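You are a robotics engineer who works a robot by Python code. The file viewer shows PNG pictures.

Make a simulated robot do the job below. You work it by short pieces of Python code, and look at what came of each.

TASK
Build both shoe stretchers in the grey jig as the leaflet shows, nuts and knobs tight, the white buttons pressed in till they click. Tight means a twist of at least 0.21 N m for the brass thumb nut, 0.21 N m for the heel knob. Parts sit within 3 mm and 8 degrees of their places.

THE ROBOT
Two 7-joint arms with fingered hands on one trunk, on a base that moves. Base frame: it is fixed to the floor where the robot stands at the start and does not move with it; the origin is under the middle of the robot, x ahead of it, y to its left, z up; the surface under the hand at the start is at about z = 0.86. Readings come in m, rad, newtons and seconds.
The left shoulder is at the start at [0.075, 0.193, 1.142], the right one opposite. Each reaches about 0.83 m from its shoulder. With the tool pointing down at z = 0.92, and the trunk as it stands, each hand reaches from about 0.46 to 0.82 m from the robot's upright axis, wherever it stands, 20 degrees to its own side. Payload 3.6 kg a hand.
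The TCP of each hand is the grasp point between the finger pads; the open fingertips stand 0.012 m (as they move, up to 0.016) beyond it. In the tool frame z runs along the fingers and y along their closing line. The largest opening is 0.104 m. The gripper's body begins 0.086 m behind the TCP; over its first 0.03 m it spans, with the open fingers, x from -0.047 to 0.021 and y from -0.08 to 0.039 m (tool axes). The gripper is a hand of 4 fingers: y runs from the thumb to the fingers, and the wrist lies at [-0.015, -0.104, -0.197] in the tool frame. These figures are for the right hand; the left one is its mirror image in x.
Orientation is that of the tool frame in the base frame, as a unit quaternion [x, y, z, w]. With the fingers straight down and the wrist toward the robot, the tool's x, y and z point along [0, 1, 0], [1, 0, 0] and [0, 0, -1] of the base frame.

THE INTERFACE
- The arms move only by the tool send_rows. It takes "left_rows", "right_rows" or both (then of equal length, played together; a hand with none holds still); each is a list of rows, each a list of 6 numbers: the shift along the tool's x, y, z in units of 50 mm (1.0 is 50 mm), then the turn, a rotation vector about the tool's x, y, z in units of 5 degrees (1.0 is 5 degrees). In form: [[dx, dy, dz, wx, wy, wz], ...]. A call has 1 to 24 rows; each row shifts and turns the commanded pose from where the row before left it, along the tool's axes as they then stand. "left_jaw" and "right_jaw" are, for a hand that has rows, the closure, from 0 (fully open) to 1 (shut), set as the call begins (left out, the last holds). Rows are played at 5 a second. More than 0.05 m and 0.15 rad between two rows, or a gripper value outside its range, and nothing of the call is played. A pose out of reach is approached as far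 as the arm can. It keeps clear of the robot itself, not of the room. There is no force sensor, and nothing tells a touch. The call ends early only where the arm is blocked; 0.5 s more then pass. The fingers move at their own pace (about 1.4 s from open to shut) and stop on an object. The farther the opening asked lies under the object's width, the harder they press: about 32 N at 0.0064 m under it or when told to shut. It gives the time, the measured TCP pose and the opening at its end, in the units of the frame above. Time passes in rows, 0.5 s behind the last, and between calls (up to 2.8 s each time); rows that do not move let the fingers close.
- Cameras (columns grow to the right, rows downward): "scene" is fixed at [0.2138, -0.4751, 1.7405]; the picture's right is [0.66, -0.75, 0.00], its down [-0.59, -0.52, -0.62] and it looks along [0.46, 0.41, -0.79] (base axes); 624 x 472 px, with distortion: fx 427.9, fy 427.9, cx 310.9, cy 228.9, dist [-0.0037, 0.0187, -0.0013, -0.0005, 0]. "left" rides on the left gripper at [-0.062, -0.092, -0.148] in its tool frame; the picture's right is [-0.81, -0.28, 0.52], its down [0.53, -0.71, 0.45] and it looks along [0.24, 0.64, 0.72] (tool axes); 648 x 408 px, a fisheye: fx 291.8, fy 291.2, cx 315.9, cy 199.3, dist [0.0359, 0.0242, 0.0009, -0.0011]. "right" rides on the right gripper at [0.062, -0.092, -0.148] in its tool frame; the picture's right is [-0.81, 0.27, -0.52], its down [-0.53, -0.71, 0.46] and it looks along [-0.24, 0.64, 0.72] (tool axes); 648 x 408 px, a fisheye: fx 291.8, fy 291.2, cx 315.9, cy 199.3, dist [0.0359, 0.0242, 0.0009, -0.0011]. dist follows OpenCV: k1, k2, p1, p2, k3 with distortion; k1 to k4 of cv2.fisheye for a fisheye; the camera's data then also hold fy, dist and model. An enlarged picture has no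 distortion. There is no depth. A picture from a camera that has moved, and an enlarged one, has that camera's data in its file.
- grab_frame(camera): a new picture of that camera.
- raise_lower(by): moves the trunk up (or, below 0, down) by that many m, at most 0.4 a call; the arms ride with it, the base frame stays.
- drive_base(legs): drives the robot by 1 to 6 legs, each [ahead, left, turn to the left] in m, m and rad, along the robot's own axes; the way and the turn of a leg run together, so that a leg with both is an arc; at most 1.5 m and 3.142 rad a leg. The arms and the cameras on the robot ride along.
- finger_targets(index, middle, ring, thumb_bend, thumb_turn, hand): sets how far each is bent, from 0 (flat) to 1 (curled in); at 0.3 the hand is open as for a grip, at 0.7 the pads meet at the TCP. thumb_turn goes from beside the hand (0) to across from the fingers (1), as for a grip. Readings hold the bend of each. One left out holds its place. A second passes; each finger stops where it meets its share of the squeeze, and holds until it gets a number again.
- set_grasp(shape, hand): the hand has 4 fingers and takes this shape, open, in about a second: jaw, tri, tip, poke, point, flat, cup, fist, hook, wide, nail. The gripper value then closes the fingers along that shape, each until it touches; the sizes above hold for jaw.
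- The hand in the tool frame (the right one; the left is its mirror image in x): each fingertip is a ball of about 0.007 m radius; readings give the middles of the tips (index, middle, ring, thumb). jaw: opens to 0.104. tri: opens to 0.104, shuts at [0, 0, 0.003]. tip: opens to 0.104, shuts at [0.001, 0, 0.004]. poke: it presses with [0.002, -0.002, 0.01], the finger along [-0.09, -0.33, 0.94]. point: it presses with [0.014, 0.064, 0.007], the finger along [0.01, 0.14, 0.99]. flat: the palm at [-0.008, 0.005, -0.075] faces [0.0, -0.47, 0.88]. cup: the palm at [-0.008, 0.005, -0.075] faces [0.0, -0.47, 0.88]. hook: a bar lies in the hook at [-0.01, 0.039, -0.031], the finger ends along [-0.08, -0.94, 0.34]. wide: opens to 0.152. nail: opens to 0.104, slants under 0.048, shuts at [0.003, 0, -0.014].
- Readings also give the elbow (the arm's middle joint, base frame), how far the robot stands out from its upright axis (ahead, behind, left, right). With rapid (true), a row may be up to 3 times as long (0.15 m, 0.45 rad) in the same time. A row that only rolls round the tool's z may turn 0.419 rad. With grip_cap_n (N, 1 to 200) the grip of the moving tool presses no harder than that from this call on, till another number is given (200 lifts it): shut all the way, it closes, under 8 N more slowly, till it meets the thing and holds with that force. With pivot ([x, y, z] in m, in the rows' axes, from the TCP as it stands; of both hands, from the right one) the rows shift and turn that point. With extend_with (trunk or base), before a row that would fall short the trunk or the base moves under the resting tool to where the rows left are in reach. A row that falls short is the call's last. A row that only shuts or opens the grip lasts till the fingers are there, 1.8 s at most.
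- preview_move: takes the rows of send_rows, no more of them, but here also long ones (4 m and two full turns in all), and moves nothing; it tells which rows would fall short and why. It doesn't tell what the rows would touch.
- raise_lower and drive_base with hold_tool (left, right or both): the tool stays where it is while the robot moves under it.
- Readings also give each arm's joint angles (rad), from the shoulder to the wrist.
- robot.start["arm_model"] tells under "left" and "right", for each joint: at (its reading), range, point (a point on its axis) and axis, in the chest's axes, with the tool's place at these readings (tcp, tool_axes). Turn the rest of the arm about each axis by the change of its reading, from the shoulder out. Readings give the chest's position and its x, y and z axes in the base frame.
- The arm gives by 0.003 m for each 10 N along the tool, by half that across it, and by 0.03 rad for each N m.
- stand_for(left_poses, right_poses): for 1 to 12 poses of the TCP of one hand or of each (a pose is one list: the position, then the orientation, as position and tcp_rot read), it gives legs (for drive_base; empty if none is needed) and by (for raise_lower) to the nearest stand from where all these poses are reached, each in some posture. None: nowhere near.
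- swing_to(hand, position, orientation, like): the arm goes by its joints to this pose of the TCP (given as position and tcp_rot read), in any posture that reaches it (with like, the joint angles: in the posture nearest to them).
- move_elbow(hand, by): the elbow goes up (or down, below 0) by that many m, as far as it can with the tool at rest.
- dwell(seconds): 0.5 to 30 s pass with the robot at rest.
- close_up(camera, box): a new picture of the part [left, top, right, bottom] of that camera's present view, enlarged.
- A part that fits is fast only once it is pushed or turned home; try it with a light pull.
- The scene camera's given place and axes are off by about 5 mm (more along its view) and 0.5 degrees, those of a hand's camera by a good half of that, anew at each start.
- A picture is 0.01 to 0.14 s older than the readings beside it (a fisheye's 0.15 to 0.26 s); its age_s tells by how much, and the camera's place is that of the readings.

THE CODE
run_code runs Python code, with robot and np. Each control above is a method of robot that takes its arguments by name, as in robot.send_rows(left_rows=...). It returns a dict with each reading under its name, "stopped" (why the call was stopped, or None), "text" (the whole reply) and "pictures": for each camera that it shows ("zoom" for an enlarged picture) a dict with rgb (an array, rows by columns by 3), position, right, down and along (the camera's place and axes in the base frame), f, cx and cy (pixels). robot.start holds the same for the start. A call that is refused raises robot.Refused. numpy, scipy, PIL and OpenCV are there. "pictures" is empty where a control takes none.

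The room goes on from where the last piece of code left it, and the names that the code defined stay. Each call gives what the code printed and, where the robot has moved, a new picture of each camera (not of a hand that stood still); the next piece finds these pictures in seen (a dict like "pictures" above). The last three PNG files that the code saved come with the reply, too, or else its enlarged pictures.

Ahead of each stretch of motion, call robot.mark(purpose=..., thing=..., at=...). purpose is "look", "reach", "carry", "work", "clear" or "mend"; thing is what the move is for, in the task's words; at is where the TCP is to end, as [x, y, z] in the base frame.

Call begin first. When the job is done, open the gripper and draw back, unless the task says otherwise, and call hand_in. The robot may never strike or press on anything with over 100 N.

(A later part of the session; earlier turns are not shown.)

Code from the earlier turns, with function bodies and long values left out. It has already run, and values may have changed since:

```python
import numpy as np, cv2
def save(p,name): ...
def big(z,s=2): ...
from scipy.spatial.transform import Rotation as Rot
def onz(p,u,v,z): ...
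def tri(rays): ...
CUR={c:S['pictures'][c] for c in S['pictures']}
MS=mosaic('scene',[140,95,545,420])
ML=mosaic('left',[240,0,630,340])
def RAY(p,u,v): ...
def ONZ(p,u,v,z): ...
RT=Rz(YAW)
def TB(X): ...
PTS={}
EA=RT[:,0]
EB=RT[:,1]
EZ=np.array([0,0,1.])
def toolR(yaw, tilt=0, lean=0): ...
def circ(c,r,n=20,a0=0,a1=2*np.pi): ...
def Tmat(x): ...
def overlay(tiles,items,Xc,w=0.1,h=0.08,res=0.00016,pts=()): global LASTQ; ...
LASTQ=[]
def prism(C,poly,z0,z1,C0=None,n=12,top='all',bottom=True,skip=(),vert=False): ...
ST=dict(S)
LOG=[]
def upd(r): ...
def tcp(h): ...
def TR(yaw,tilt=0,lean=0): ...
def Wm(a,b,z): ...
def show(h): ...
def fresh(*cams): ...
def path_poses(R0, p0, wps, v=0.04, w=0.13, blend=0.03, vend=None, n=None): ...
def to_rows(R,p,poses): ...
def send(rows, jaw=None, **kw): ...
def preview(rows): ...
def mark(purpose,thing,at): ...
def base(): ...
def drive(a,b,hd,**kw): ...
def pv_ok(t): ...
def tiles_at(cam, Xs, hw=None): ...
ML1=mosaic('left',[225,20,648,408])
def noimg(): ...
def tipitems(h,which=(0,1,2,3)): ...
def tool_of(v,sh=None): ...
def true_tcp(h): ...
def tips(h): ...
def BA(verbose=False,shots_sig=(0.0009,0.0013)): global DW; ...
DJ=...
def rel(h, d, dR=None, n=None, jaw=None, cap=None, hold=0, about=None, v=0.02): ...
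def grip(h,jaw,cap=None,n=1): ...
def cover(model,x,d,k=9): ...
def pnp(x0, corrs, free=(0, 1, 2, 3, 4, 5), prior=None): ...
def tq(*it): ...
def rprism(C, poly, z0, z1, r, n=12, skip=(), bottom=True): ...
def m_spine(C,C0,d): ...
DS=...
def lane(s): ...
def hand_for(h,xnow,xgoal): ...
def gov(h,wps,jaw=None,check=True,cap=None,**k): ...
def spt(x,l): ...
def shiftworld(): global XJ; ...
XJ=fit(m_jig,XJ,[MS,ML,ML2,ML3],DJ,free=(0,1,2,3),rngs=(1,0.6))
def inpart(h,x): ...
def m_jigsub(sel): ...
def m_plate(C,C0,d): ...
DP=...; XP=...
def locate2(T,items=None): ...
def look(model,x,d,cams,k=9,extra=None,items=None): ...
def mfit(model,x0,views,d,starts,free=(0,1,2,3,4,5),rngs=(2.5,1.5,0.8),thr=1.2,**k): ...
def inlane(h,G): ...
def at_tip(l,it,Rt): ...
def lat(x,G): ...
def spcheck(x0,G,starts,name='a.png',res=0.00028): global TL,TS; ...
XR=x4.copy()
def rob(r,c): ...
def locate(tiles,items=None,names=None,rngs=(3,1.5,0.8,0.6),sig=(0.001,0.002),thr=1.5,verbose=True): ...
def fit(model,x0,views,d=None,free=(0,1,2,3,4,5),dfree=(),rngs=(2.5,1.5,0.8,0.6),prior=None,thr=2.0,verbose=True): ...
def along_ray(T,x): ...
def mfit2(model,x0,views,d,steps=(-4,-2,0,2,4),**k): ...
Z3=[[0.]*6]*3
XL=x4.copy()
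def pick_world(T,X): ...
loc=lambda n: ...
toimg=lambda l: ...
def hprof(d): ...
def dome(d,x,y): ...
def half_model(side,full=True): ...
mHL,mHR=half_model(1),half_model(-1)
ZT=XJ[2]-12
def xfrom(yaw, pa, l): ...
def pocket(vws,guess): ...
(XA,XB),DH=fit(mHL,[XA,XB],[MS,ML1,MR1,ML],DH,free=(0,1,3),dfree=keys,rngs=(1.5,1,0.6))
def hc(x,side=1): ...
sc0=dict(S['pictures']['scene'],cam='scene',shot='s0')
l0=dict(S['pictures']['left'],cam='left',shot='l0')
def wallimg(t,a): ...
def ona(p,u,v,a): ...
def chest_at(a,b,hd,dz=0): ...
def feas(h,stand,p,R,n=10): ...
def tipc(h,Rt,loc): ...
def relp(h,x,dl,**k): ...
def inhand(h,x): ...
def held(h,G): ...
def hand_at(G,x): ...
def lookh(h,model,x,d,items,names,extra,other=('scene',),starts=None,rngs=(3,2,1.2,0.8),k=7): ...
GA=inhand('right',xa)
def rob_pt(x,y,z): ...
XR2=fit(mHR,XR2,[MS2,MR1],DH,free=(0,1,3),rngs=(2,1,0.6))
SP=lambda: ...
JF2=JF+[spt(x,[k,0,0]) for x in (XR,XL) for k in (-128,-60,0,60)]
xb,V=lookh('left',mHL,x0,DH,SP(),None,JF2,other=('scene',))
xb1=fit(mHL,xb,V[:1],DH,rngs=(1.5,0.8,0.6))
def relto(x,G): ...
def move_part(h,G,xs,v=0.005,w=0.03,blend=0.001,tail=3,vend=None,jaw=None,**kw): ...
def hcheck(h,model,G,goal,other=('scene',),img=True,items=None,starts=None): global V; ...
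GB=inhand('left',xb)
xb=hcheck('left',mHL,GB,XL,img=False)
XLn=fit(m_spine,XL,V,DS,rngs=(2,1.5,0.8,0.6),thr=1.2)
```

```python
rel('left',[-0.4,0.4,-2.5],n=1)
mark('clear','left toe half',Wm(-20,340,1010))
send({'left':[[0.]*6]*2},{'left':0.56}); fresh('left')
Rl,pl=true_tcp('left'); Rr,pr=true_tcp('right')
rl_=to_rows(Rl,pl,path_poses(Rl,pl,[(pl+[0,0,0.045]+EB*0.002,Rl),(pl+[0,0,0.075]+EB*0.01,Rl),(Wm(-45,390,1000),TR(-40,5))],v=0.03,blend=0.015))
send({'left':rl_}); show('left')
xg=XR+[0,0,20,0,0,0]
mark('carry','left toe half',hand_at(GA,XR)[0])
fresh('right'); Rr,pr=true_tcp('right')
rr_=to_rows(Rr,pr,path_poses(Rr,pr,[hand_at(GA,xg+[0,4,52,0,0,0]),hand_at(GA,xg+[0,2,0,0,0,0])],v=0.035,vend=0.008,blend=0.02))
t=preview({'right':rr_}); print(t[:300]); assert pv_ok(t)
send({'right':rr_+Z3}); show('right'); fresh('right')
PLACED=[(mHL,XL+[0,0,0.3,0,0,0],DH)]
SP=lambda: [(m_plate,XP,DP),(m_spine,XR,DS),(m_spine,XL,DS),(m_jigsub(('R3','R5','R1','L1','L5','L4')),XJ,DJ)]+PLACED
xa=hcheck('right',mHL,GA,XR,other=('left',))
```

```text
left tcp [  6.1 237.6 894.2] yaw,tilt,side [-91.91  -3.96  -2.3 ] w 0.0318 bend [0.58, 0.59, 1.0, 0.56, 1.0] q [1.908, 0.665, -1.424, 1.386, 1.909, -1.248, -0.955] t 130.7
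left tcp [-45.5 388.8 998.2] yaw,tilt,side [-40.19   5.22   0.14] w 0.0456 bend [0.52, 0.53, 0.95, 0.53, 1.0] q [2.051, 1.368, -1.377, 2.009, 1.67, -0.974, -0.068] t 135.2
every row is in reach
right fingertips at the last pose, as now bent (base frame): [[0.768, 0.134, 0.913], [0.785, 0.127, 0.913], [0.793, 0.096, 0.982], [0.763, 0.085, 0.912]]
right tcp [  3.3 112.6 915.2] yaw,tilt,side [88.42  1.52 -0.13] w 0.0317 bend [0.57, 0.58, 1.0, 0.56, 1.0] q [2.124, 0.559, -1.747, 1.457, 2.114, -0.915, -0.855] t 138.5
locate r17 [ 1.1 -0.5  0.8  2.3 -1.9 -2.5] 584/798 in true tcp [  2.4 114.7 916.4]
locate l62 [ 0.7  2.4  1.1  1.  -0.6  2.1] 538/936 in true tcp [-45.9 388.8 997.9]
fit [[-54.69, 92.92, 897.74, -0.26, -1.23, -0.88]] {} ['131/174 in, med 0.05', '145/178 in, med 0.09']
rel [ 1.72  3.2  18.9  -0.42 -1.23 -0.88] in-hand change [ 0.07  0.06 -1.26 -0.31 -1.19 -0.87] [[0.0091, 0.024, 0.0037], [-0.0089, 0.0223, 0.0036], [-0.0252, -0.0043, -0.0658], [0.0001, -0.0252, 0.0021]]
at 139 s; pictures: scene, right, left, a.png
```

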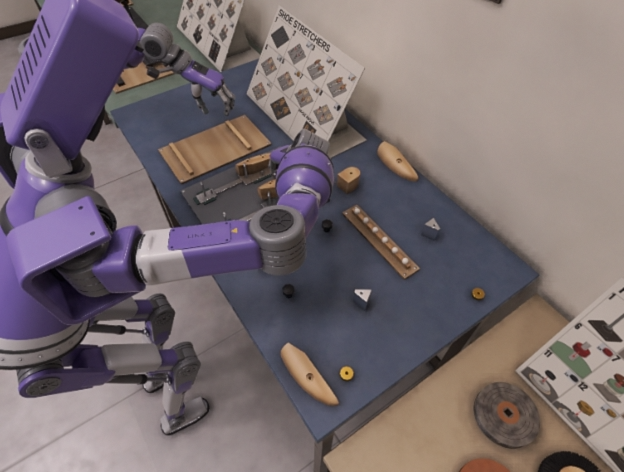

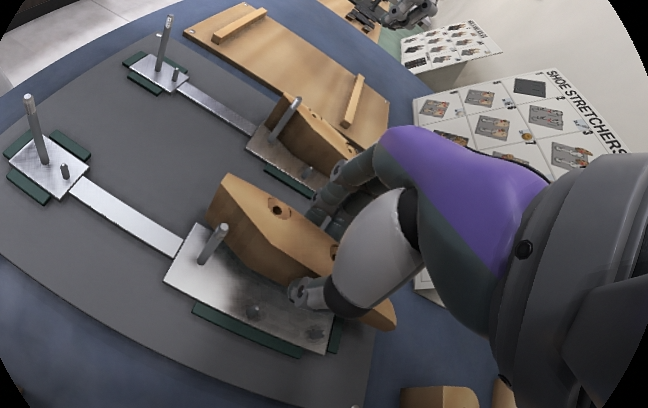

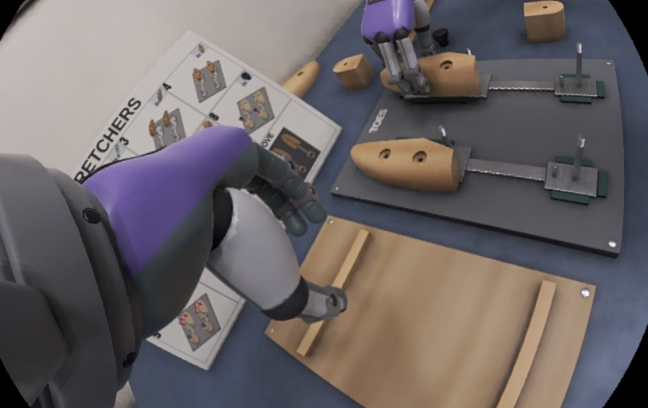

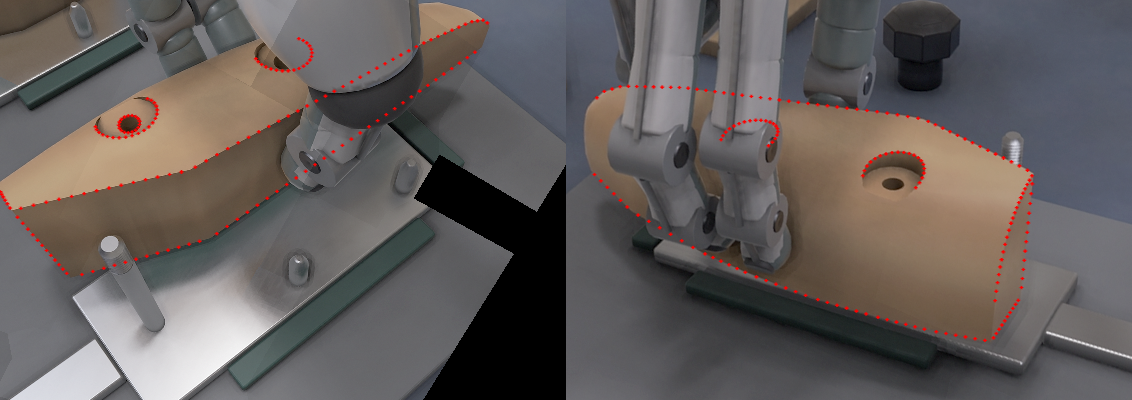

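```python
XRn=fit(m_spine,XR,V,DS,free=(0,1,2,3),rngs=(1.5,0.8,0.6),thr=1.2); print(relto(XRn,XR)); XR=XRn; XR[2]=XL[2]
GA=inhand('right',xa)
move_part('right',GA,[XR+[0,0,16.5,0,0,0],XR+[0,0,8,0,0,0],XR+[0,0,-2.5,0,0,0]],v=0.004)
xa=hcheck('right',mHL,GA,XR,other=('left',))
```

```text
fit [[-56.28, 89.78, 878.62, 0.24, 0.0, 0.0]] {} ['217/327 in, med 0.11', '97/327 in, med 0.36']
[ 0.12  0.07 -0.22  0.08  0.    0.  ]
right tcp [  0.4 109.9 895.6] yaw,tilt,side [89.2   2.62  1.16] w 0.0319 bend [0.57, 0.58, 1.0, 0.55, 1.0] q [2.112, 0.562, -1.773, 1.436, 2.171, -0.904, -0.927] t 140.8
locate r18 [ 0.3 -0.4  0.4  0.9 -1.  -2.8] 555/756 in true tcp [  0.6 111.4 896. ]
locate l63 [ 0.9  3.   1.   2.5 -1.   1.1] 541/941 in true tcp [-46.2 389.1 997.7]
fit [[-56.47, 88.93, 878.93, 0.59, 0.02, -0.14]] {} ['129/174 in, med 0.05', '146/178 in, med 0.06']
rel [-0.19 -0.85  0.25  0.35  0.02 -0.14] in-hand change [ 0.07 -0.18  0.72  0.02  0.04 -0.39] [[0.0091, 0.024, 0.0037], [-0.0089, 0.0223, 0.0036], [-0.0252, -0.0043, -0.0658], [0.0001, -0.0252, 0.0021]]
at 141 s; pictures: scene, right, a.png
```

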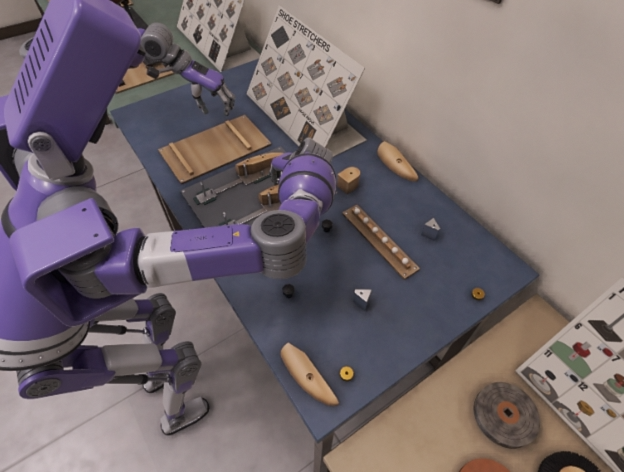

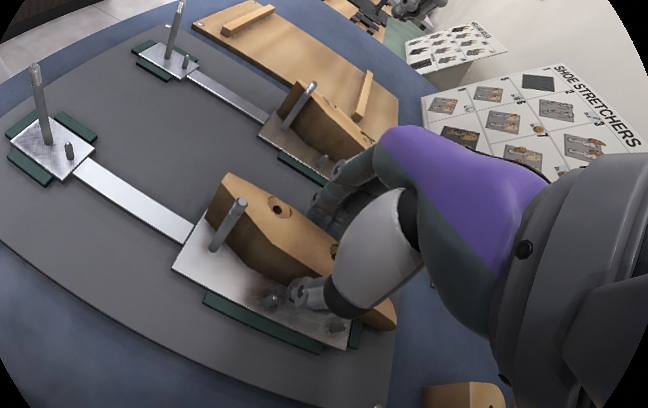

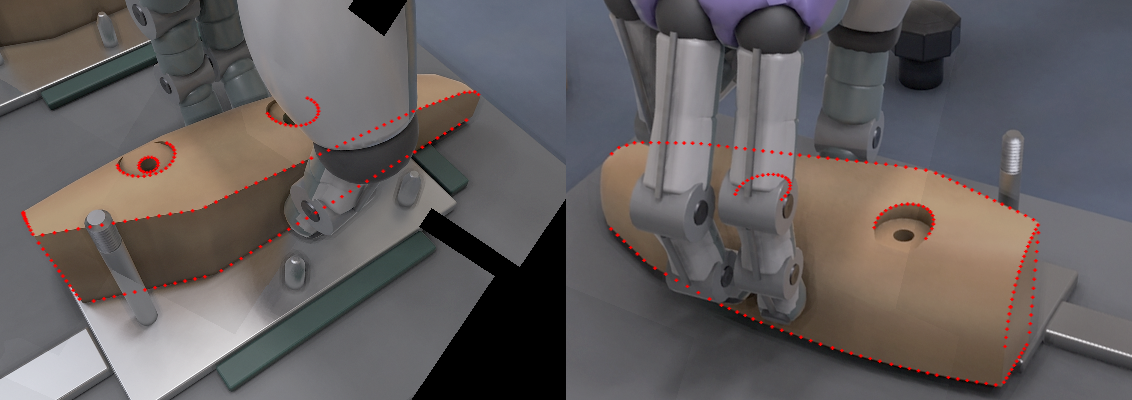

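```python
GA=inhand('right',xa)
move_part('right',GA,[XR+[0,0.5,2.0,0,0,0]],tail=0)
mark('clear','left toe half',Wm(-20,-60,990))
send({'right':[[0.]*6]*2},{'right':0.55}); fresh('right')
Rr,pr=true_tcp('right')
rr_=to_rows(Rr,pr,path_poses(Rr,pr,[(pr+[0,0,0.045],Rr),(pr+[0,0,0.085]-EB*0.01,Rr),(Wm(-10,-50,990),TR(20,0))],v=0.035,blend=0.015))
send({'right':rr_}); show('right')
upd(robot.set_grasp(shape='tip',hand='right')); print(ST['right_fingertips'])
fresh(); TS=tiles_at('scene',list(cover(mHL,XR,DH))+list(cover(mHL,XL,DH))); TL=tiles_at('left',list(cover(mHL,XR,DH))+list(cover(mHL,XL,DH))+JF2); locate(TL,SP())
HLR,HLL=fit(mHL,[XR,XL],[TS,TL],DH,rngs=(2,1,0.6)); print(relto(HLR,XR),relto(HLL,XL))
PLACED=[(mHL,HLL,DH),(mHL,HLR,DH)]
Xt,e=tri([RAY(sc0,365,67),RAY(l0,303,17)]); print('leaflet top right',TB(Xt),e)
def lean_R(x,yaw,lean):
    # tool turned by yaw in the part's frame, its top leaning toward the part's rear
    Rx=Tmat(x)[0]; R=Rx@toolR(yaw); ax=R[:,1]; s=np.sign(np.cross(ax,[0,0,1])@(-Rx[:,0]))
    return Rot.from_rotvec(ax*np.radians(lean)*s).as_matrix()@R
RP=lean_R(XR2,94.6,13); gP=spt(XR2,[-8.8,-26.4,10])-RP[:,2]*0.0035; print(TB(gP),RP[:,2]@RT)
for st in ((-750,-80,0),(-730,-30,0),(-700,0,-10)): print(st,feas('right',st,gP,RP))
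noimg()
```

```text
right tcp [  0.8 111.3 896.6] yaw,tilt,side [88.5   2.73  1.19] w 0.0319 bend [0.57, 0.58, 1.0, 0.55, 1.0] q [2.115, 0.56, -1.775, 1.438, 2.168, -0.897, -0.913] t 141.3
right tcp [ -9.1 -49.1 991.2] yaw,tilt,side [19.99  0.16 -0.01] w 0.0456 bend [0.52, 0.51, 0.95, 0.52, 1.0] q [2.632, 1.009, -2.077, 2.019, 1.372, -0.899, 0.754] t 146.0
[[0.0001, 0.0574, 0.0019], [-0.009, -0.003, -0.0448], [-0.0253, -0.0062, -0.0561], [0.0001, -0.0593, 0.0009]]
locate l64 [ 0.6  2.2  1.   0.4 -0.5  2.3] 547/944 in true tcp [-45.9 388.8 998.1]
fit [[-56.75, 91.18, 879.09, -0.2, 0.09, 0.35], [-55.55, 221.37, 878.81, 0.88, 0.04, -0.17]] {} ['6/178 in, med 0.40', '177/178 in, med 0.05', '129/178 in, med 0.07', '205/208 in, med 0.08']
[-0.46  1.4   0.41 -0.44  0.09  0.35] [ 0.62 -1.08  0.13  0.82  0.04 -0.17]
leaflet top right [0.3011 0.1713 1.1266] [np.float64(4.962442639795245e-06), np.float64(4.962442639750702e-06)]
[-0.2362 -0.2764  0.8752] [ 0.0295 -0.223  -0.9744]
(-750, -80, 0) [ 2.43  0.86 -2.23  2.14  0.78 -1.1   1.36]
(-730, -30, 0) [ 2.47  1.06 -2.28  2.21  0.74 -1.07  1.24]
(-700, 0, -10) [ 2.43  0.93 -2.23  2.19  0.75 -1.    1.2 ]
at 152 s; pictures: scene, right, z.png
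```

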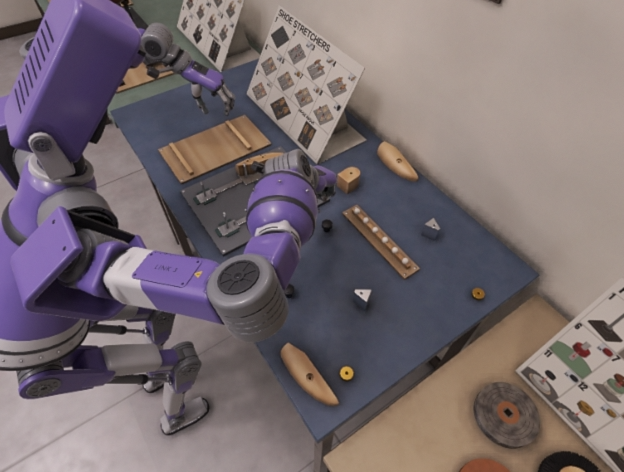

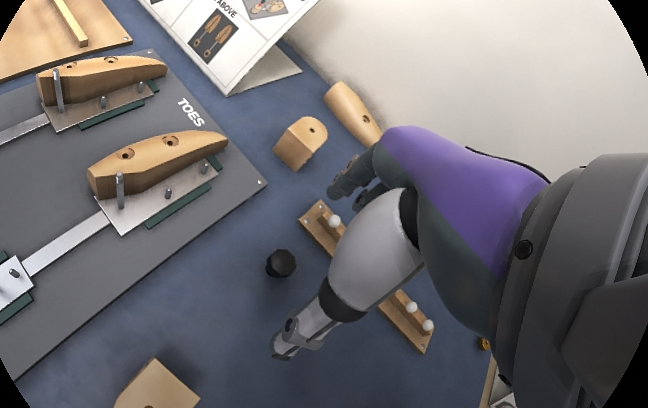

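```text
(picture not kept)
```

```python
mark('reach','right toe half',gP)
drive(-730,-30,0); fresh('right')
R,p=true_tcp('right')
rows=to_rows(R,p,path_poses(R,p,[(gP+[0,0,0.08],RP),(gP+[0,0,0.04],None)],v=0.03,vend=0.01))
t=preview({'right':rows}); print(t[:300]); assert pv_ok(t)
send({'right':rows+Z3},{'right':0.58}); show('right'); fresh()
NF=[PTS[n] for n in ('jNR','heelN','wN','cR1','cR5')]
TRr=tiles_at('right',list(cover(mHR,XR2,DH))+NF); locate(TRr,[(mHR,XR2,DH),(m_plate,XP,DP)],names=['jNR','heelN','wN'],rngs=(5,3,1.5,0.8,0.6))
print(ST['right_fingertips']);print(inpart('right',XR2))
save(overlay(TRr,[(mHR,XR2,DH)]+tipitems('right',(0,3)),gP+[0,0,0.02],0.14,0.11,0.0002),'a.png')
```

```text
base [-733.5  -30.5   -0.2] chest [0.0767, 0.1401, 1.1505]
every row is in reach
right fingertips at the last pose, as now bent (base frame): [[0.502, -0.216, 0.914], [0.44, -0.207, 0.964], [0.436, -0.22, 0.977], [0.386, -0.202, 0.914]]
right tcp [-234.7 -276.   917.4] yaw,tilt,side [  7.77  -0.15 -12.94] w 0.0426 bend [0.53, 0.93, 0.95, 0.54, 1.0] q [2.414, 1.112, -2.056, 2.208, 0.876, -1.162, 1.08] t 158.2
locate r23 [ 0.1 -0.4  0.6 -1.1 -0.6 -0.6] 121/131 in true tcp [-234.3 -276.9  917.7]
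[[0.0, 0.0291, 0.0047], [-0.0088, -0.0044, -0.0469], [-0.0254, -0.0073, -0.0551], [0.0, -0.0305, 0.0037]]
[[-10.5   4.5  51.2]
 [-10.6 -29.  103.6]
 [  3.9 -30.7 115.3]
 [ -5.6 -54.9  52.4]]
at 158 s; pictures: scene, right, left, a.png
```

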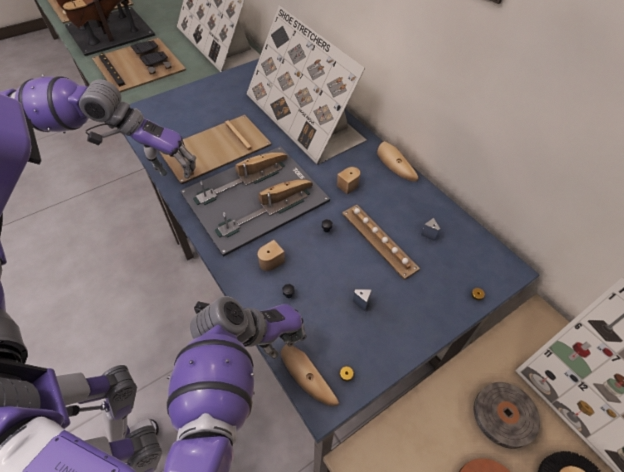

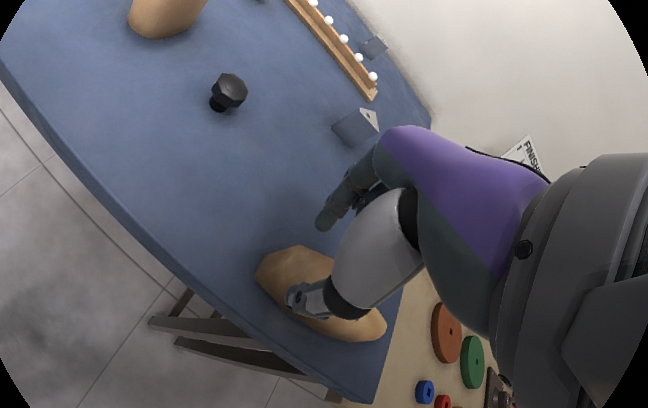

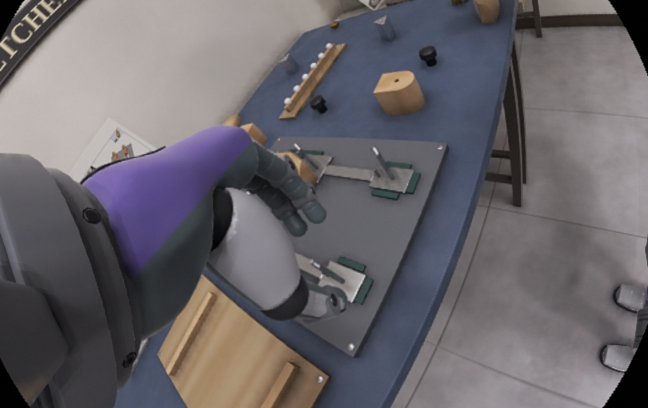

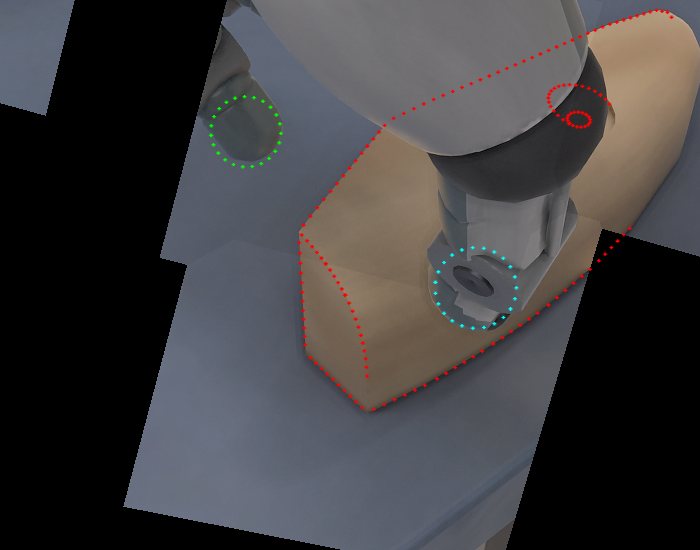

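```python
relp('right',XR2,[-0.6,-1.2,-40.3],v=0.012)
grip('right',1.0,cap=22,n=1)
mark('carry','right toe half',tcp('right')[1]+[0,0,0.008])
rel('right',[0,0,8],v=0.005,hold=3); print(ST['right_fingertips'])
x,V=lookh('right',mHR,XR2+[0,0,7,0,0,0],DH,[(m_plate,XP,DP)],['jNR','heelN','wN'],NF,starts=[np.zeros(6),[0,0,-7,0,0,0],[0,0,0,0,3,0],[0,0,0,3,0,0],[0,0,0,-3,0,0]],rngs=(4,2.5,1.5,0.8))
print(relto(x,XR2),inpart('right',x)); GP=inhand('right',x); xp=x
save(np.hstack([overlay(v,[(mHR,x,DH)]+tipitems('right',(0,3)),hc(x,-1),0.17,0.12,0.00027) for v in V]),'a.png')
```

```text
right tcp [-236.  -275.5  876.6] yaw,tilt,side [  7.77  -0.15 -12.94] w 0.043 bend [0.53, 0.93, 0.95, 0.54, 1.0] q [2.342, 1.084, -2.112, 2.192, 0.754, -1.115, 1.166] t 159.6
right tcp [-236.2 -275.6  876.8] yaw,tilt,side [  7.77  -0.23 -12.86] w 0.0131 bend [0.73, 0.97, 0.99, 0.75, 1.0] q [2.342, 1.086, -2.112, 2.192, 0.756, -1.115, 1.166] t 161.5
[[0.0037, 0.0002, -0.0018], [-0.0093, -0.0029, -0.0538], [-0.0246, -0.0068, -0.061], [-0.0055, 0.0027, -0.004]]
right tcp [-234.9 -276.1  884.1] yaw,tilt,side [  7.77  -0.15 -12.94] w 0.0 bend [0.71, 1.0, 1.0, 0.72, 1.0] q [2.356, 1.091, -2.103, 2.197, 0.777, -1.124, 1.15] t 163.9
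[[0.0018, 0.0033, 0.0026], [-0.0088, -0.0028, -0.0576], [-0.0246, -0.0047, -0.0648], [-0.0033, -0.0043, 0.0013]]
locate r26 [ 0.6 -0.1 -0.3  0.3  0.9  0.2] 18/25 in true tcp [-236.9 -274.9  884.8]
fit [[-206.87, -285.08, 865.73, -87.49, 0.86, 6.12]] {} ['23/146 in, med 0.18', '33/118 in, med 0.34']
[ 0.58  2.39  3.94 -0.43  0.86  6.12] [[-13.2 -24.6  18.7]
 [-16.7 -24.2  80. ]
 [ -3.  -23.6  90.8]
 [ -7.9 -31.4  21.9]]
at 164 s; pictures: scene, right, a.png
```

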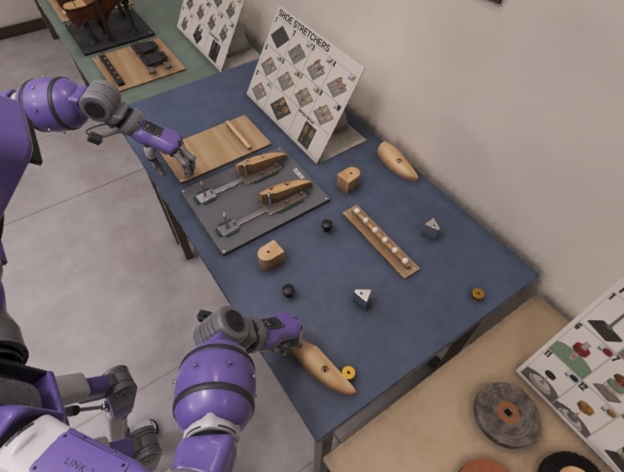

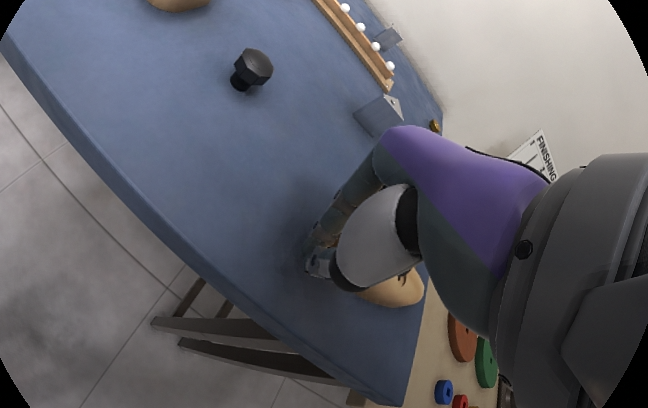

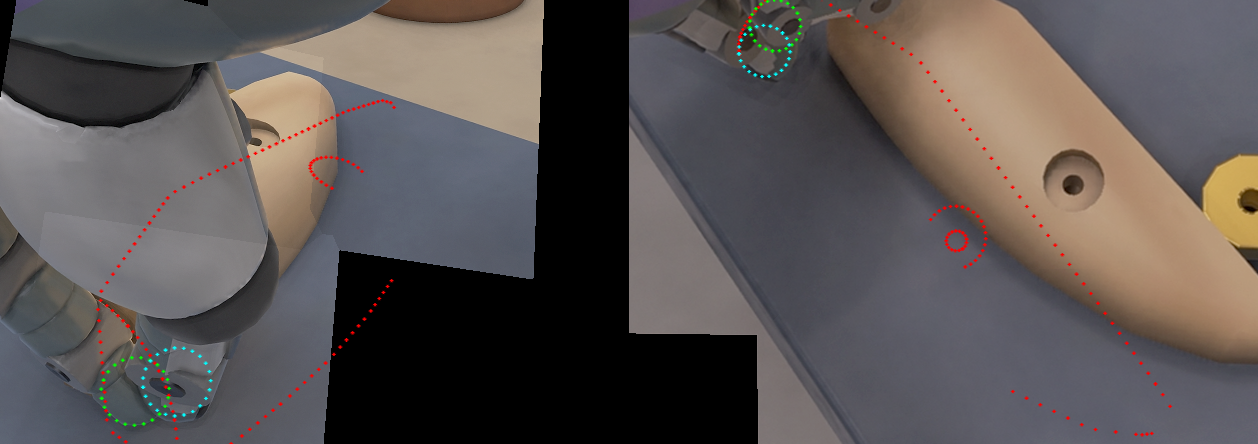

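```python
q=LASTQ[-1]; fresh('scene')
pk=onz(q,1073-629,184,ZT/1000+0.0262); print(TB(pk))
TS=tiles_at('scene',[pk,pk+EB*0.07,pk-EB*0.07,pk+EA*0.04])
XR2=mfit(mHR,xfrom(-75,TB(pk)*1000,(68.2,-21)),[TS],DH,[xfrom(y,TB(pk)*1000,(68.2,-21))-xfrom(-75,TB(pk)*1000,(68.2,-21)) for y in (-80,-77,-74,-71,-68)],free=(0,1,3),rngs=(4,2.5,1.5,0.8))
def m_nut(C,C0,d):
    P_=[(d['R']*np.cos(a),d['R']*np.sin(a)) for a in np.arange(12)*np.pi/6]
    return prism(C,P_,0,d['h'],n=4,top='all',vert=True)+[circ([0,0,d['h']],d['r'],18)]
DN=dict(R=13.8,h=13.5,r=3.3)
def bestyaw(model,x,views,d,yaws,**k): return mfit(model,x,views,d,[[0,0,0,y,0,0] for y in yaws],free=(0,1,3),**k)
XN2=bestyaw(m_nut,[213,-407,ZT,0,0,0],[MS,ML1],DN,(0,8,15,23),rngs=(4,2.5,1.5,0.8)); XN2,DN=fit(m_nut,XN2,[MS,ML,ML1],DN,free=(0,1,3),dfree=('R','h','r'),rngs=(1.5,0.8,0.6))
c=TB(ONZ(dict(CUR['scene'],cam='scene',shot='s0'),349,372.5,(ZT+DN['h'])/1000))*1000
XN1=bestyaw(m_nut,[c[0],c[1],ZT,0,0,0],[TS],DN,(0,8,15,23),rngs=(4,2.5,1.5,0.8))
print('nut in half frame',relto(XN1,XR2),'tips',inpart('right',XR2))
# centre of mass of a half
gx,gy=np.meshgrid(np.arange(-14,137,0.5),np.arange(0.9,44,0.5)); hh=dome(DH,gx,gy)*(gy<np.interp(gx,hprof(DH)[0],hprof(DH)[1]))*(gy>np.interp(gx,[-14,24.1,140],[16,0.9,0.9])); print('com',(gx*hh).sum()/hh.sum(),(gy*hh).sum()/hh.sum(),(hh*hh/2).sum()/hh.sum(),hh.sum()*0.25e-3)
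save(overlay(TS,[(mHR,XR2,DH),(m_nut,XN1,DN)],pk,0.2,0.16,0.00028),'a.png')
```

```text
[-0.1924 -0.3583  0.888 ]
fit [[-182.99, -287.77, 861.79, -80.56, 0.0, 0.0]] {} ['130/160 in, med 0.10']
fit [[211.46, -407.07, 861.79, 18.4, 0.0, 0.0]] {} ['65/114 in, med 0.25', '46/110 in, med 0.38']
fit [[211.71, -407.05, 861.79, 20.01, 0.0, 0.0]] {'R': 13.85, 'h': 13.18, 'r': 2.99} ['62/114 in, med 0.26', '35/114 in, med 0.51', '53/110 in, med 0.34']
fit [[-151.82, -385.42, 861.79, 12.3, 0.0, 0.0]] {} ['40/106 in, med 0.35']
nut in half frame [101.44  14.74   0.    92.86   0.     0.  ] tips [[-22.6 -47.8  20.1]
 [-26.  -53.6  81.1]
 [-12.2 -55.8  91.7]
 [-18.2 -55.5  22.5]]
com 49.5789596659129 19.6275215721026 15.409516847369703 145.2212997449287
at 164 s; pictures: a.png
```

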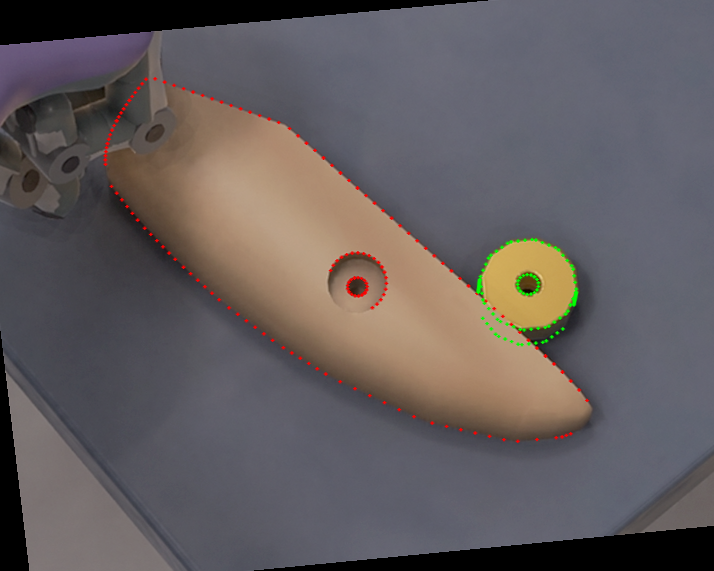

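```python
fresh('scene','left','right')
save(big(CUR['scene']['rgb'],2) if False else cv2.resize(CUR['scene']['rgb'],None,fx=2,fy=2,interpolation=cv2.INTER_CUBIC),'a.png')
save(cv2.resize(CUR['right']['rgb'],None,fx=2,fy=2,interpolation=cv2.INTER_CUBIC),'b.png')
show('right');show('left');print(base())
```

```text
right tcp [-234.9 -276.1  884.1] yaw,tilt,side [  7.77  -0.15 -12.94] w 0.0 bend [0.71, 1.0, 1.0, 0.72, 1.0] q [2.356, 1.091, -2.103, 2.197, 0.777, -1.124, 1.15] t 163.9
left tcp [-239.1  224.1  998.2] yaw,tilt,side [-40.41   5.36   0.22] w 0.0456 bend [0.52, 0.53, 0.95, 0.53, 1.0] q [2.053, 1.367, -1.377, 2.007, 1.672, -0.976, -0.07] t 163.9
[-733.7082  -30.7313   -0.2104]
at 164 s; pictures: a.png, b.png
```

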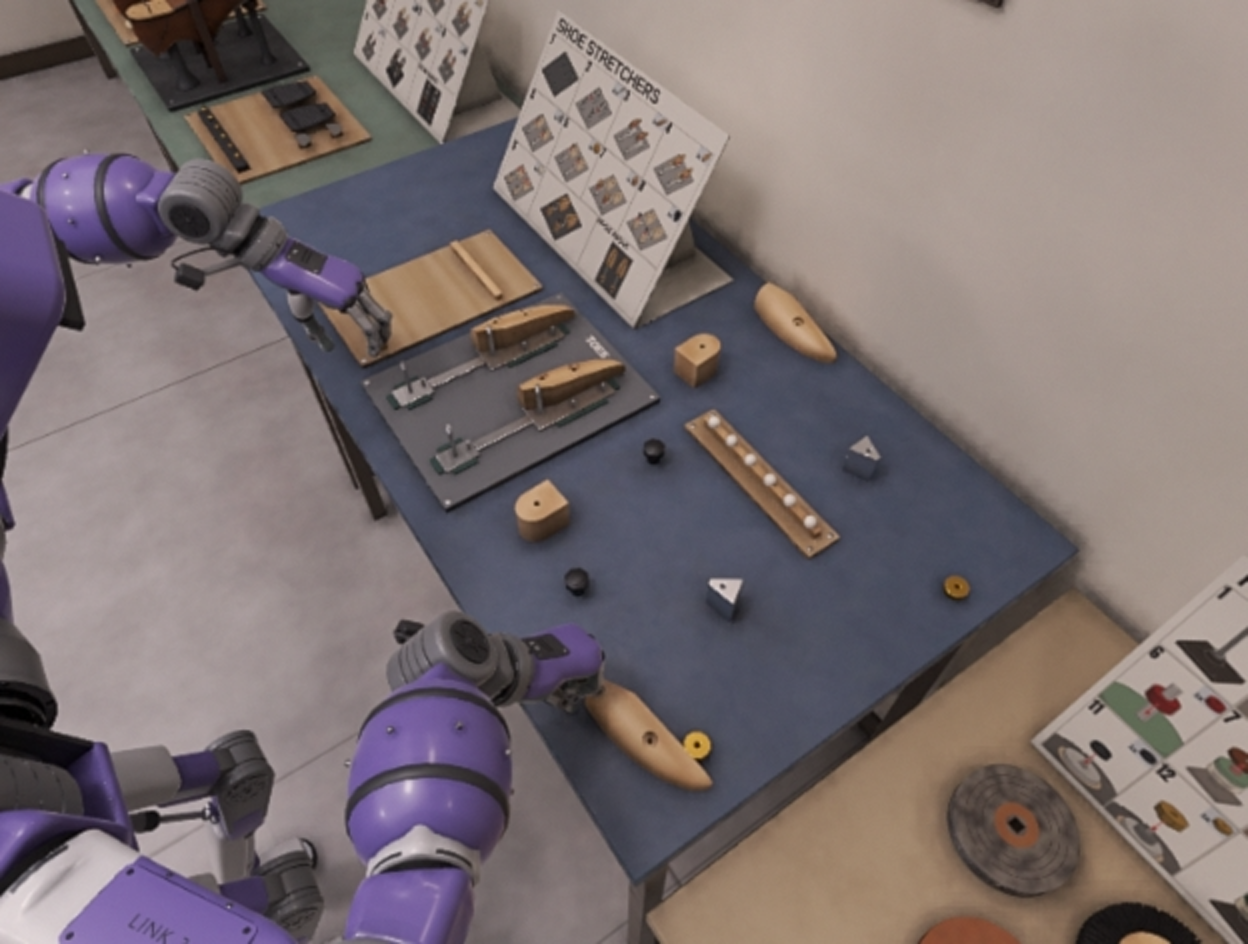

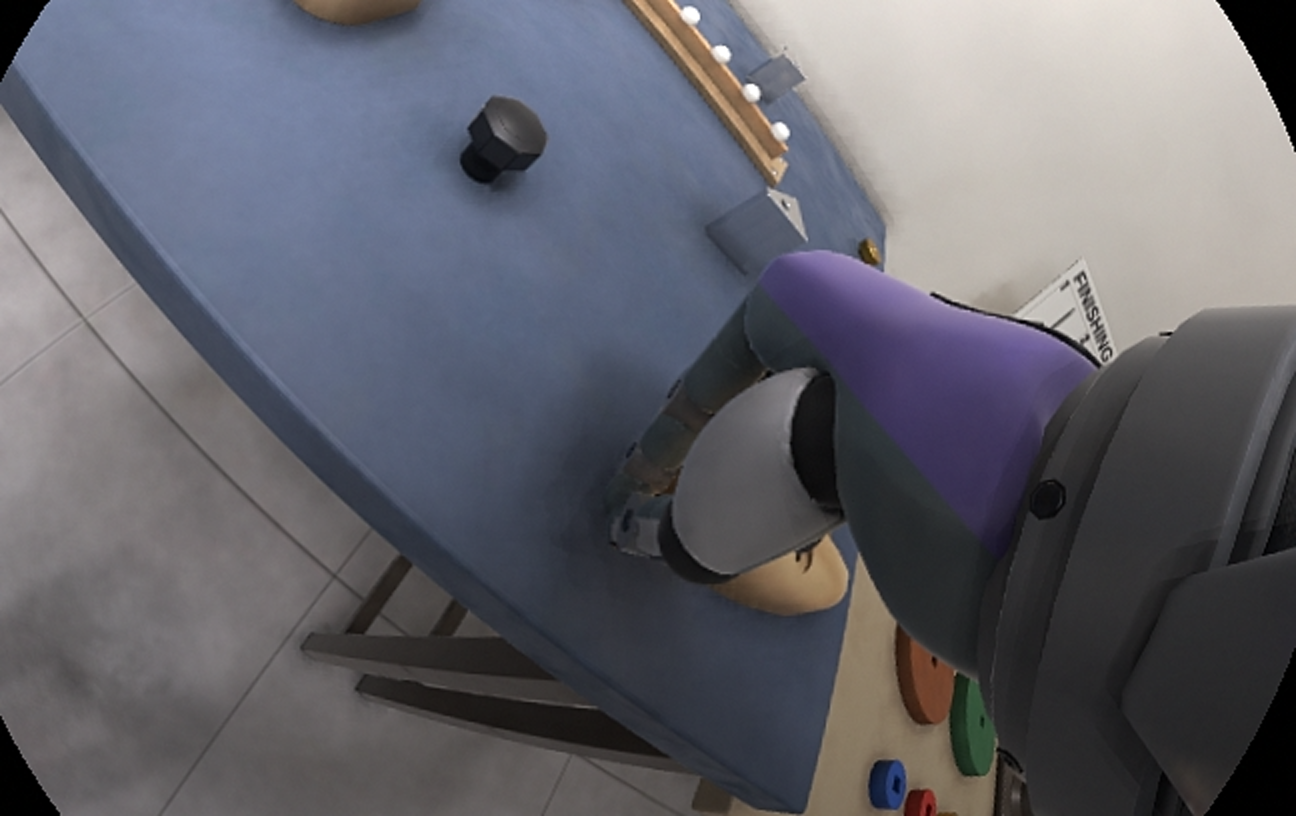

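```python
print(ST['left_fingertips'],ST['left_width']); print(DS)
last=None
for r in LOG:
    k=(r.get('left_width'),)
    if last is None or abs(r['left_width']-last)>0.0012:
        R=Rot.from_quat(r['left_tcp_rot']).as_matrix(); e=Rot.from_matrix(RT.T@R@toolR(0).T).as_euler('ZYX',degrees=True)
        print(r['time'],r['left_width'],np.round(TB(r['left_position'])*1000,1),np.round([e[0],-e[1],e[2]],1),r['left_fingertips']); last=r['left_width']
noimg()
```

```text
[[-0.0093, 0.0294, 0.0036], [0.0098, 0.0294, 0.0041], [0.0253, -0.0071, -0.055], [0.0008, -0.0313, 0.0038]] 0.0456
{'t': np.float64(5.042819949564181), 'hw': np.float64(23.974514260873605), 'bw': np.float64(7.75674621746523), 'rw': np.float64(15.749315104515665), 'xf': np.float64(105.95202895327681), 'xb': np.float64(-15.908253313379902), 'xh': np.float64(-100.9161372211499), 'xe': np.float64(-149.54391944519634), 'p1x': np.float64(92.12883315185893), 'p1y': np.float64(12.99905382172433), 'p2x': np.float64(43.06167406814478), 'p2y': np.float64(16.059669640531283), 'p3x': np.float64(-107.735638657193), 'sx': np.float64(-128.22963826535786), 'pr': np.float64(2.993433721244813), 'sr': np.float64(2.948420778015408), 'r': np.float64(0.7915002165075481), 'ph': np.float64(14.152445801868524), 'sh': np.float64(57.16727759967337), 'ptr': np.float64(1.0726679264932741), 'str_': np.float64(1.9238103470980121)}
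0.9 0.1032 [-239.2  146.8 1177.5] [14.3  0.1 -0.1] [[-0.0005, 0.0578, 0.0034], [0.0087, -0.0038, -0.0421], [0.025, -0.0084, -0.0521], [0.0, -0.0589, 0.0022]]
5.3 0.0408 [-54.9 364.3 975.5] [ 0.2 -0.   0. ] [[0.0004, 0.0283, 0.0037], [0.0084, -0.0044, -0.047], [0.0257, -0.0076, -0.0552], [-0.0005, -0.0287, 0.0033]]
6.7 0.0263 [-50.9 366.8 919.2] [-0.3  0.1 -0.1] [[0.0003, 0.021, 0.004], [0.0084, -0.0044, -0.047], [0.0257, -0.0076, -0.0552], [-0.0002, -0.0222, 0.0023]]
9.7 0.0 [-55.5 363.5 919.9] [-0.1  0.2  0. ] [[-0.0016, 0.0062, 0.0039], [0.0086, -0.0031, -0.0583], [0.0258, -0.0048, -0.0649], [0.0013, -0.0078, 0.0017]]
17.0 0.0509 [-46.   85.5 977.7] [15.1 -0.2 -0.2] [[-0.0003, 0.0332, 0.0042], [0.0095, -0.0033, -0.0471], [0.0252, -0.007, -0.0553], [0.0, -0.0339, 0.003]]
17.9 0.0947 [-45.6  85.4 977.5] [15.  -0.  -0.2] [[-0.0052, 0.0572, 0.003], [0.01, 0.0541, 0.0053], [0.0269, 0.051, 0.0014], [0.0001, -0.0576, 0.0025]]
22.1 0.0322 [-88.  100.3 899.1] [99.4  0.1  0.2] [[-0.0065, 0.0238, 0.0035], [0.0108, 0.0233, 0.0047], [0.0271, 0.0246, 0.0006], [-0.0005, -0.0241, 0.0029]]
24.5 0.0113 [-90.2  96.2 885.2] [99.1  0.1  0.2] [[-0.0049, 0.0102, 0.0038], [0.0116, 0.0123, 0.0029], [0.0279, 0.0102, 0.0015], [-0.0006, -0.0138, 0.003]]
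26.4 0.0041 [-89.   91.6 889.5] [89.6  0.4 -0.1] [[-0.0075, 0.0092, 0.0036], [0.011, 0.008, 0.0026], [0.0267, 0.0041, 0.0], [0.0002, 0.0025, -0.001]]
27.6 0.0005 [-88.7  91.3 921.8] [89.6  0.2  0.1] [[-0.0069, 0.0061, 0.0029], [0.0119, 0.0059, 0.0033], [0.0267, 0.0033, 0.0001], [0.0009, 0.0049, -0.0011]]
28.5 0.0976 [-88.9  92.2 922.3] [89.6  0.3  0.2] [[-0.0092, 0.0531, 0.0051], [0.0095, 0.0562, 0.0052], [0.024, -0.0094, -0.0521], [-0.0004, -0.0561, 0.0023]]
39.2 0.0323 [-52.1  86.4 923.1] [93.1 -0.   0.1] [[-0.0079, 0.0215, 0.0039], [0.0094, 0.0238, 0.004], [0.0254, -0.0066, -0.056], [0.0001, -0.0215, 0.0023]]
40.9 0.0 [-52.1  86.4 922.9] [93.1 -0.   0.1] [[-0.0079, 0.0008, 0.0032], [0.0091, 0.0029, 0.0039], [0.0249, -0.007, -0.0585], [-0.0003, -0.0038, 0.002]]
47.7 0.063 [-62.9  96.  899.5] [94.8  1.7  0.1] [[-0.0092, 0.0383, 0.004], [0.0093, 0.0392, 0.0044], [0.0259, -0.0072, -0.0559], [0.0002, -0.0398, 0.0037]]
50.5 0.0437 [-58.5  98.1 884. ] [94.9  0.5 -0.1] [[-0.0085, 0.0279, 0.0034], [0.0088, 0.0275, 0.0034], [0.0244, -0.0068, -0.0587], [-0.0002, -0.0313, 0.0038]]
51.8 0.0424 [-58.8  92.8 885.8] [90.5  0.4  0.2] [[-0.0075, 0.0284, 0.0049], [0.0088, 0.0275, 0.0034], [0.0254, -0.0057, -0.066], [-0.0004, -0.0306, 0.0032]]
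52.8 0.0354 [-57.2  92.1 890.6] [90.4  0.5  0.1] [[-0.0093, 0.0233, 0.0036], [0.0089, 0.0249, 0.004], [0.0246, -0.0037, -0.0635], [-0.001, -0.0229, 0.0015]]
55.6 0.0647 [-69.6  82.1 884.8] [90.4  0.5  0.1] [[-0.0088, 0.0401, 0.0044], [0.0086, 0.0386, 0.0033], [0.0258, -0.0071, -0.0555], [0.0, -0.0412, 0.0035]]
56.6 0.066 [-70.1  76.3 882.8] [90.4  0.5  0.1] [[-0.0083, 0.0394, 0.0039], [0.0086, 0.0386, 0.0033], [0.0258, -0.0071, -0.0555], [0.0, -0.0412, 0.0035]]
59.7 0.0633 [-145.2  115.   884.7] [89.8  0.5 -0.4] [[-0.0073, 0.038, 0.0033], [0.0086, 0.0386, 0.0033], [0.0258, -0.0071, -0.0555], [0.0, -0.0393, 0.0025]]
62.2 0.0656 [-69.   80.2 884.7] [90.3  0.5 -0.3] [[-0.0091, 0.0408, 0.0041], [0.0086, 0.0386, 0.0033], [0.0258, -0.0071, -0.0555], [0.0004, -0.0398, 0.003]]
66.1 0.0643 [-39.   49.7 907.8] [90.2  0.5 -0.2] [[-0.0096, 0.0392, 0.0039], [0.0086, 0.0384, 0.0037], [0.0258, -0.0071, -0.0555], [0.0, -0.0401, 0.0037]]
72.5 0.0425 [-61.4 439.1 886.7] [90.2  0.4 -0.2] [[-0.0091, 0.0276, 0.0042], [0.0094, 0.0278, 0.0035], [0.0245, -0.0067, -0.0615], [-0.0003, -0.0293, 0.003]]
80.6 0.0565 [-61.1 221.8 884.5] [90.   0.7 -0. ] [[-0.0094, 0.0354, 0.004], [0.0089, 0.036, 0.0039], [0.0247, -0.0064, -0.0563], [-0.0006, -0.0352, 0.0033]]
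84.1 0.0599 [ -51.3  198.4 1010.5] [10.3 10.1  0.4] [[-0.0082, 0.0365, 0.0043], [0.0093, 0.0369, 0.0047], [0.0247, -0.0064, -0.0563], [0.0001, -0.038, 0.003]]
105.1 0.0324 [ 326.6 -333.8  883.7] [-4.3 11.9  0.1] [[-0.0095, 0.0227, 0.0037], [0.0079, 0.0227, 0.0037], [0.025, -0.005, -0.0646], [0.0001, -0.0274, 0.003]]
107.0 0.0005 [ 322.8 -333.9  908.2] [-3.7 12.1  0. ] [[-0.0085, 0.0074, 0.0043], [0.0094, 0.0052, 0.0036], [0.0247, -0.0076, -0.0551], [0.0, -0.0073, 0.0026]]
110.3 0.061 [ 312.2 -343.3  888.4] [ 1.6 -3.1 -0. ] [[-0.0091, 0.0364, 0.0043], [0.0095, 0.0365, 0.0033], [0.0247, -0.0076, -0.0551], [0.0, -0.0378, 0.0028]]
113.4 0.0319 [ 315.2 -341.8  876.2] [ 1.6 -3.1 -0. ] [[-0.0092, 0.0238, 0.0039], [0.0087, 0.0219, 0.0038], [0.0249, -0.006, -0.065], [0.0002, -0.0274, 0.0023]]
132.4 0.0454 [  6.3 237.8 894.3] [-91.8  -3.9  -2.4] [[-0.0093, 0.0294, 0.0036], [0.0098, 0.0294, 0.0041], [0.0253, -0.0071, -0.055], [0.0008, -0.0313, 0.0038]]
at 164 s; pictures: z.png
```

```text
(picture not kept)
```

```python
h='right'
def hpick(x,side,tilt=6,zc=11.4,xc=53,up=0):
    Rx,px=Tmat(x); R=Rx@toolR(-90*side,tilt)
    c=spt(x,[xc,side*21.6,zc+up]); return c-R@np.array([0,0,0.0037]),R
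pg,Rg=hpick(XR2,-1); ph,_=hpick(XR2,-1,up=45)
print(TB(pg)*1000,TB(ph)*1000,feas(h,base(),pg,Rg))
R,p=true_tcp(h)
mark('reach','right half',pg)
gov(h,[(p+EZ*0.035,None),(ph,Rg)],v=0.025,blend=0.02)
upd(robot.set_grasp(shape='tri',hand=h)); fresh(h,'scene'); show(h)
save(cv2.resize(CUR['right']['rgb'],None,fx=2,fy=2,interpolation=cv2.INTER_CUBIC),'b.png')
```

```text
[-195.9899 -343.6559  876.8675] [-195.9899 -343.6559  921.8675] [ 2.35  1.3  -2.14  1.95  0.96 -0.63  0.82]
right tcp [-196.3 -343.8  921.9] yaw,tilt,side [9.44 6.32 0.11] w 0.0 bend [0.71, 1.0, 1.0, 0.72, 1.0] q [2.389, 1.339, -2.025, 1.977, 1.105, -0.745, 0.698] t 165.9
right tcp [-196.5 -343.9  921.7] yaw,tilt,side [9.44 6.16 0.1 ] w 0.0959 bend [0.33, 0.33, 0.96, 0.33, 0.98] q [2.389, 1.339, -2.025, 1.977, 1.103, -0.747, 0.698] t 166.8
at 167 s; pictures: scene, right, b.png
```

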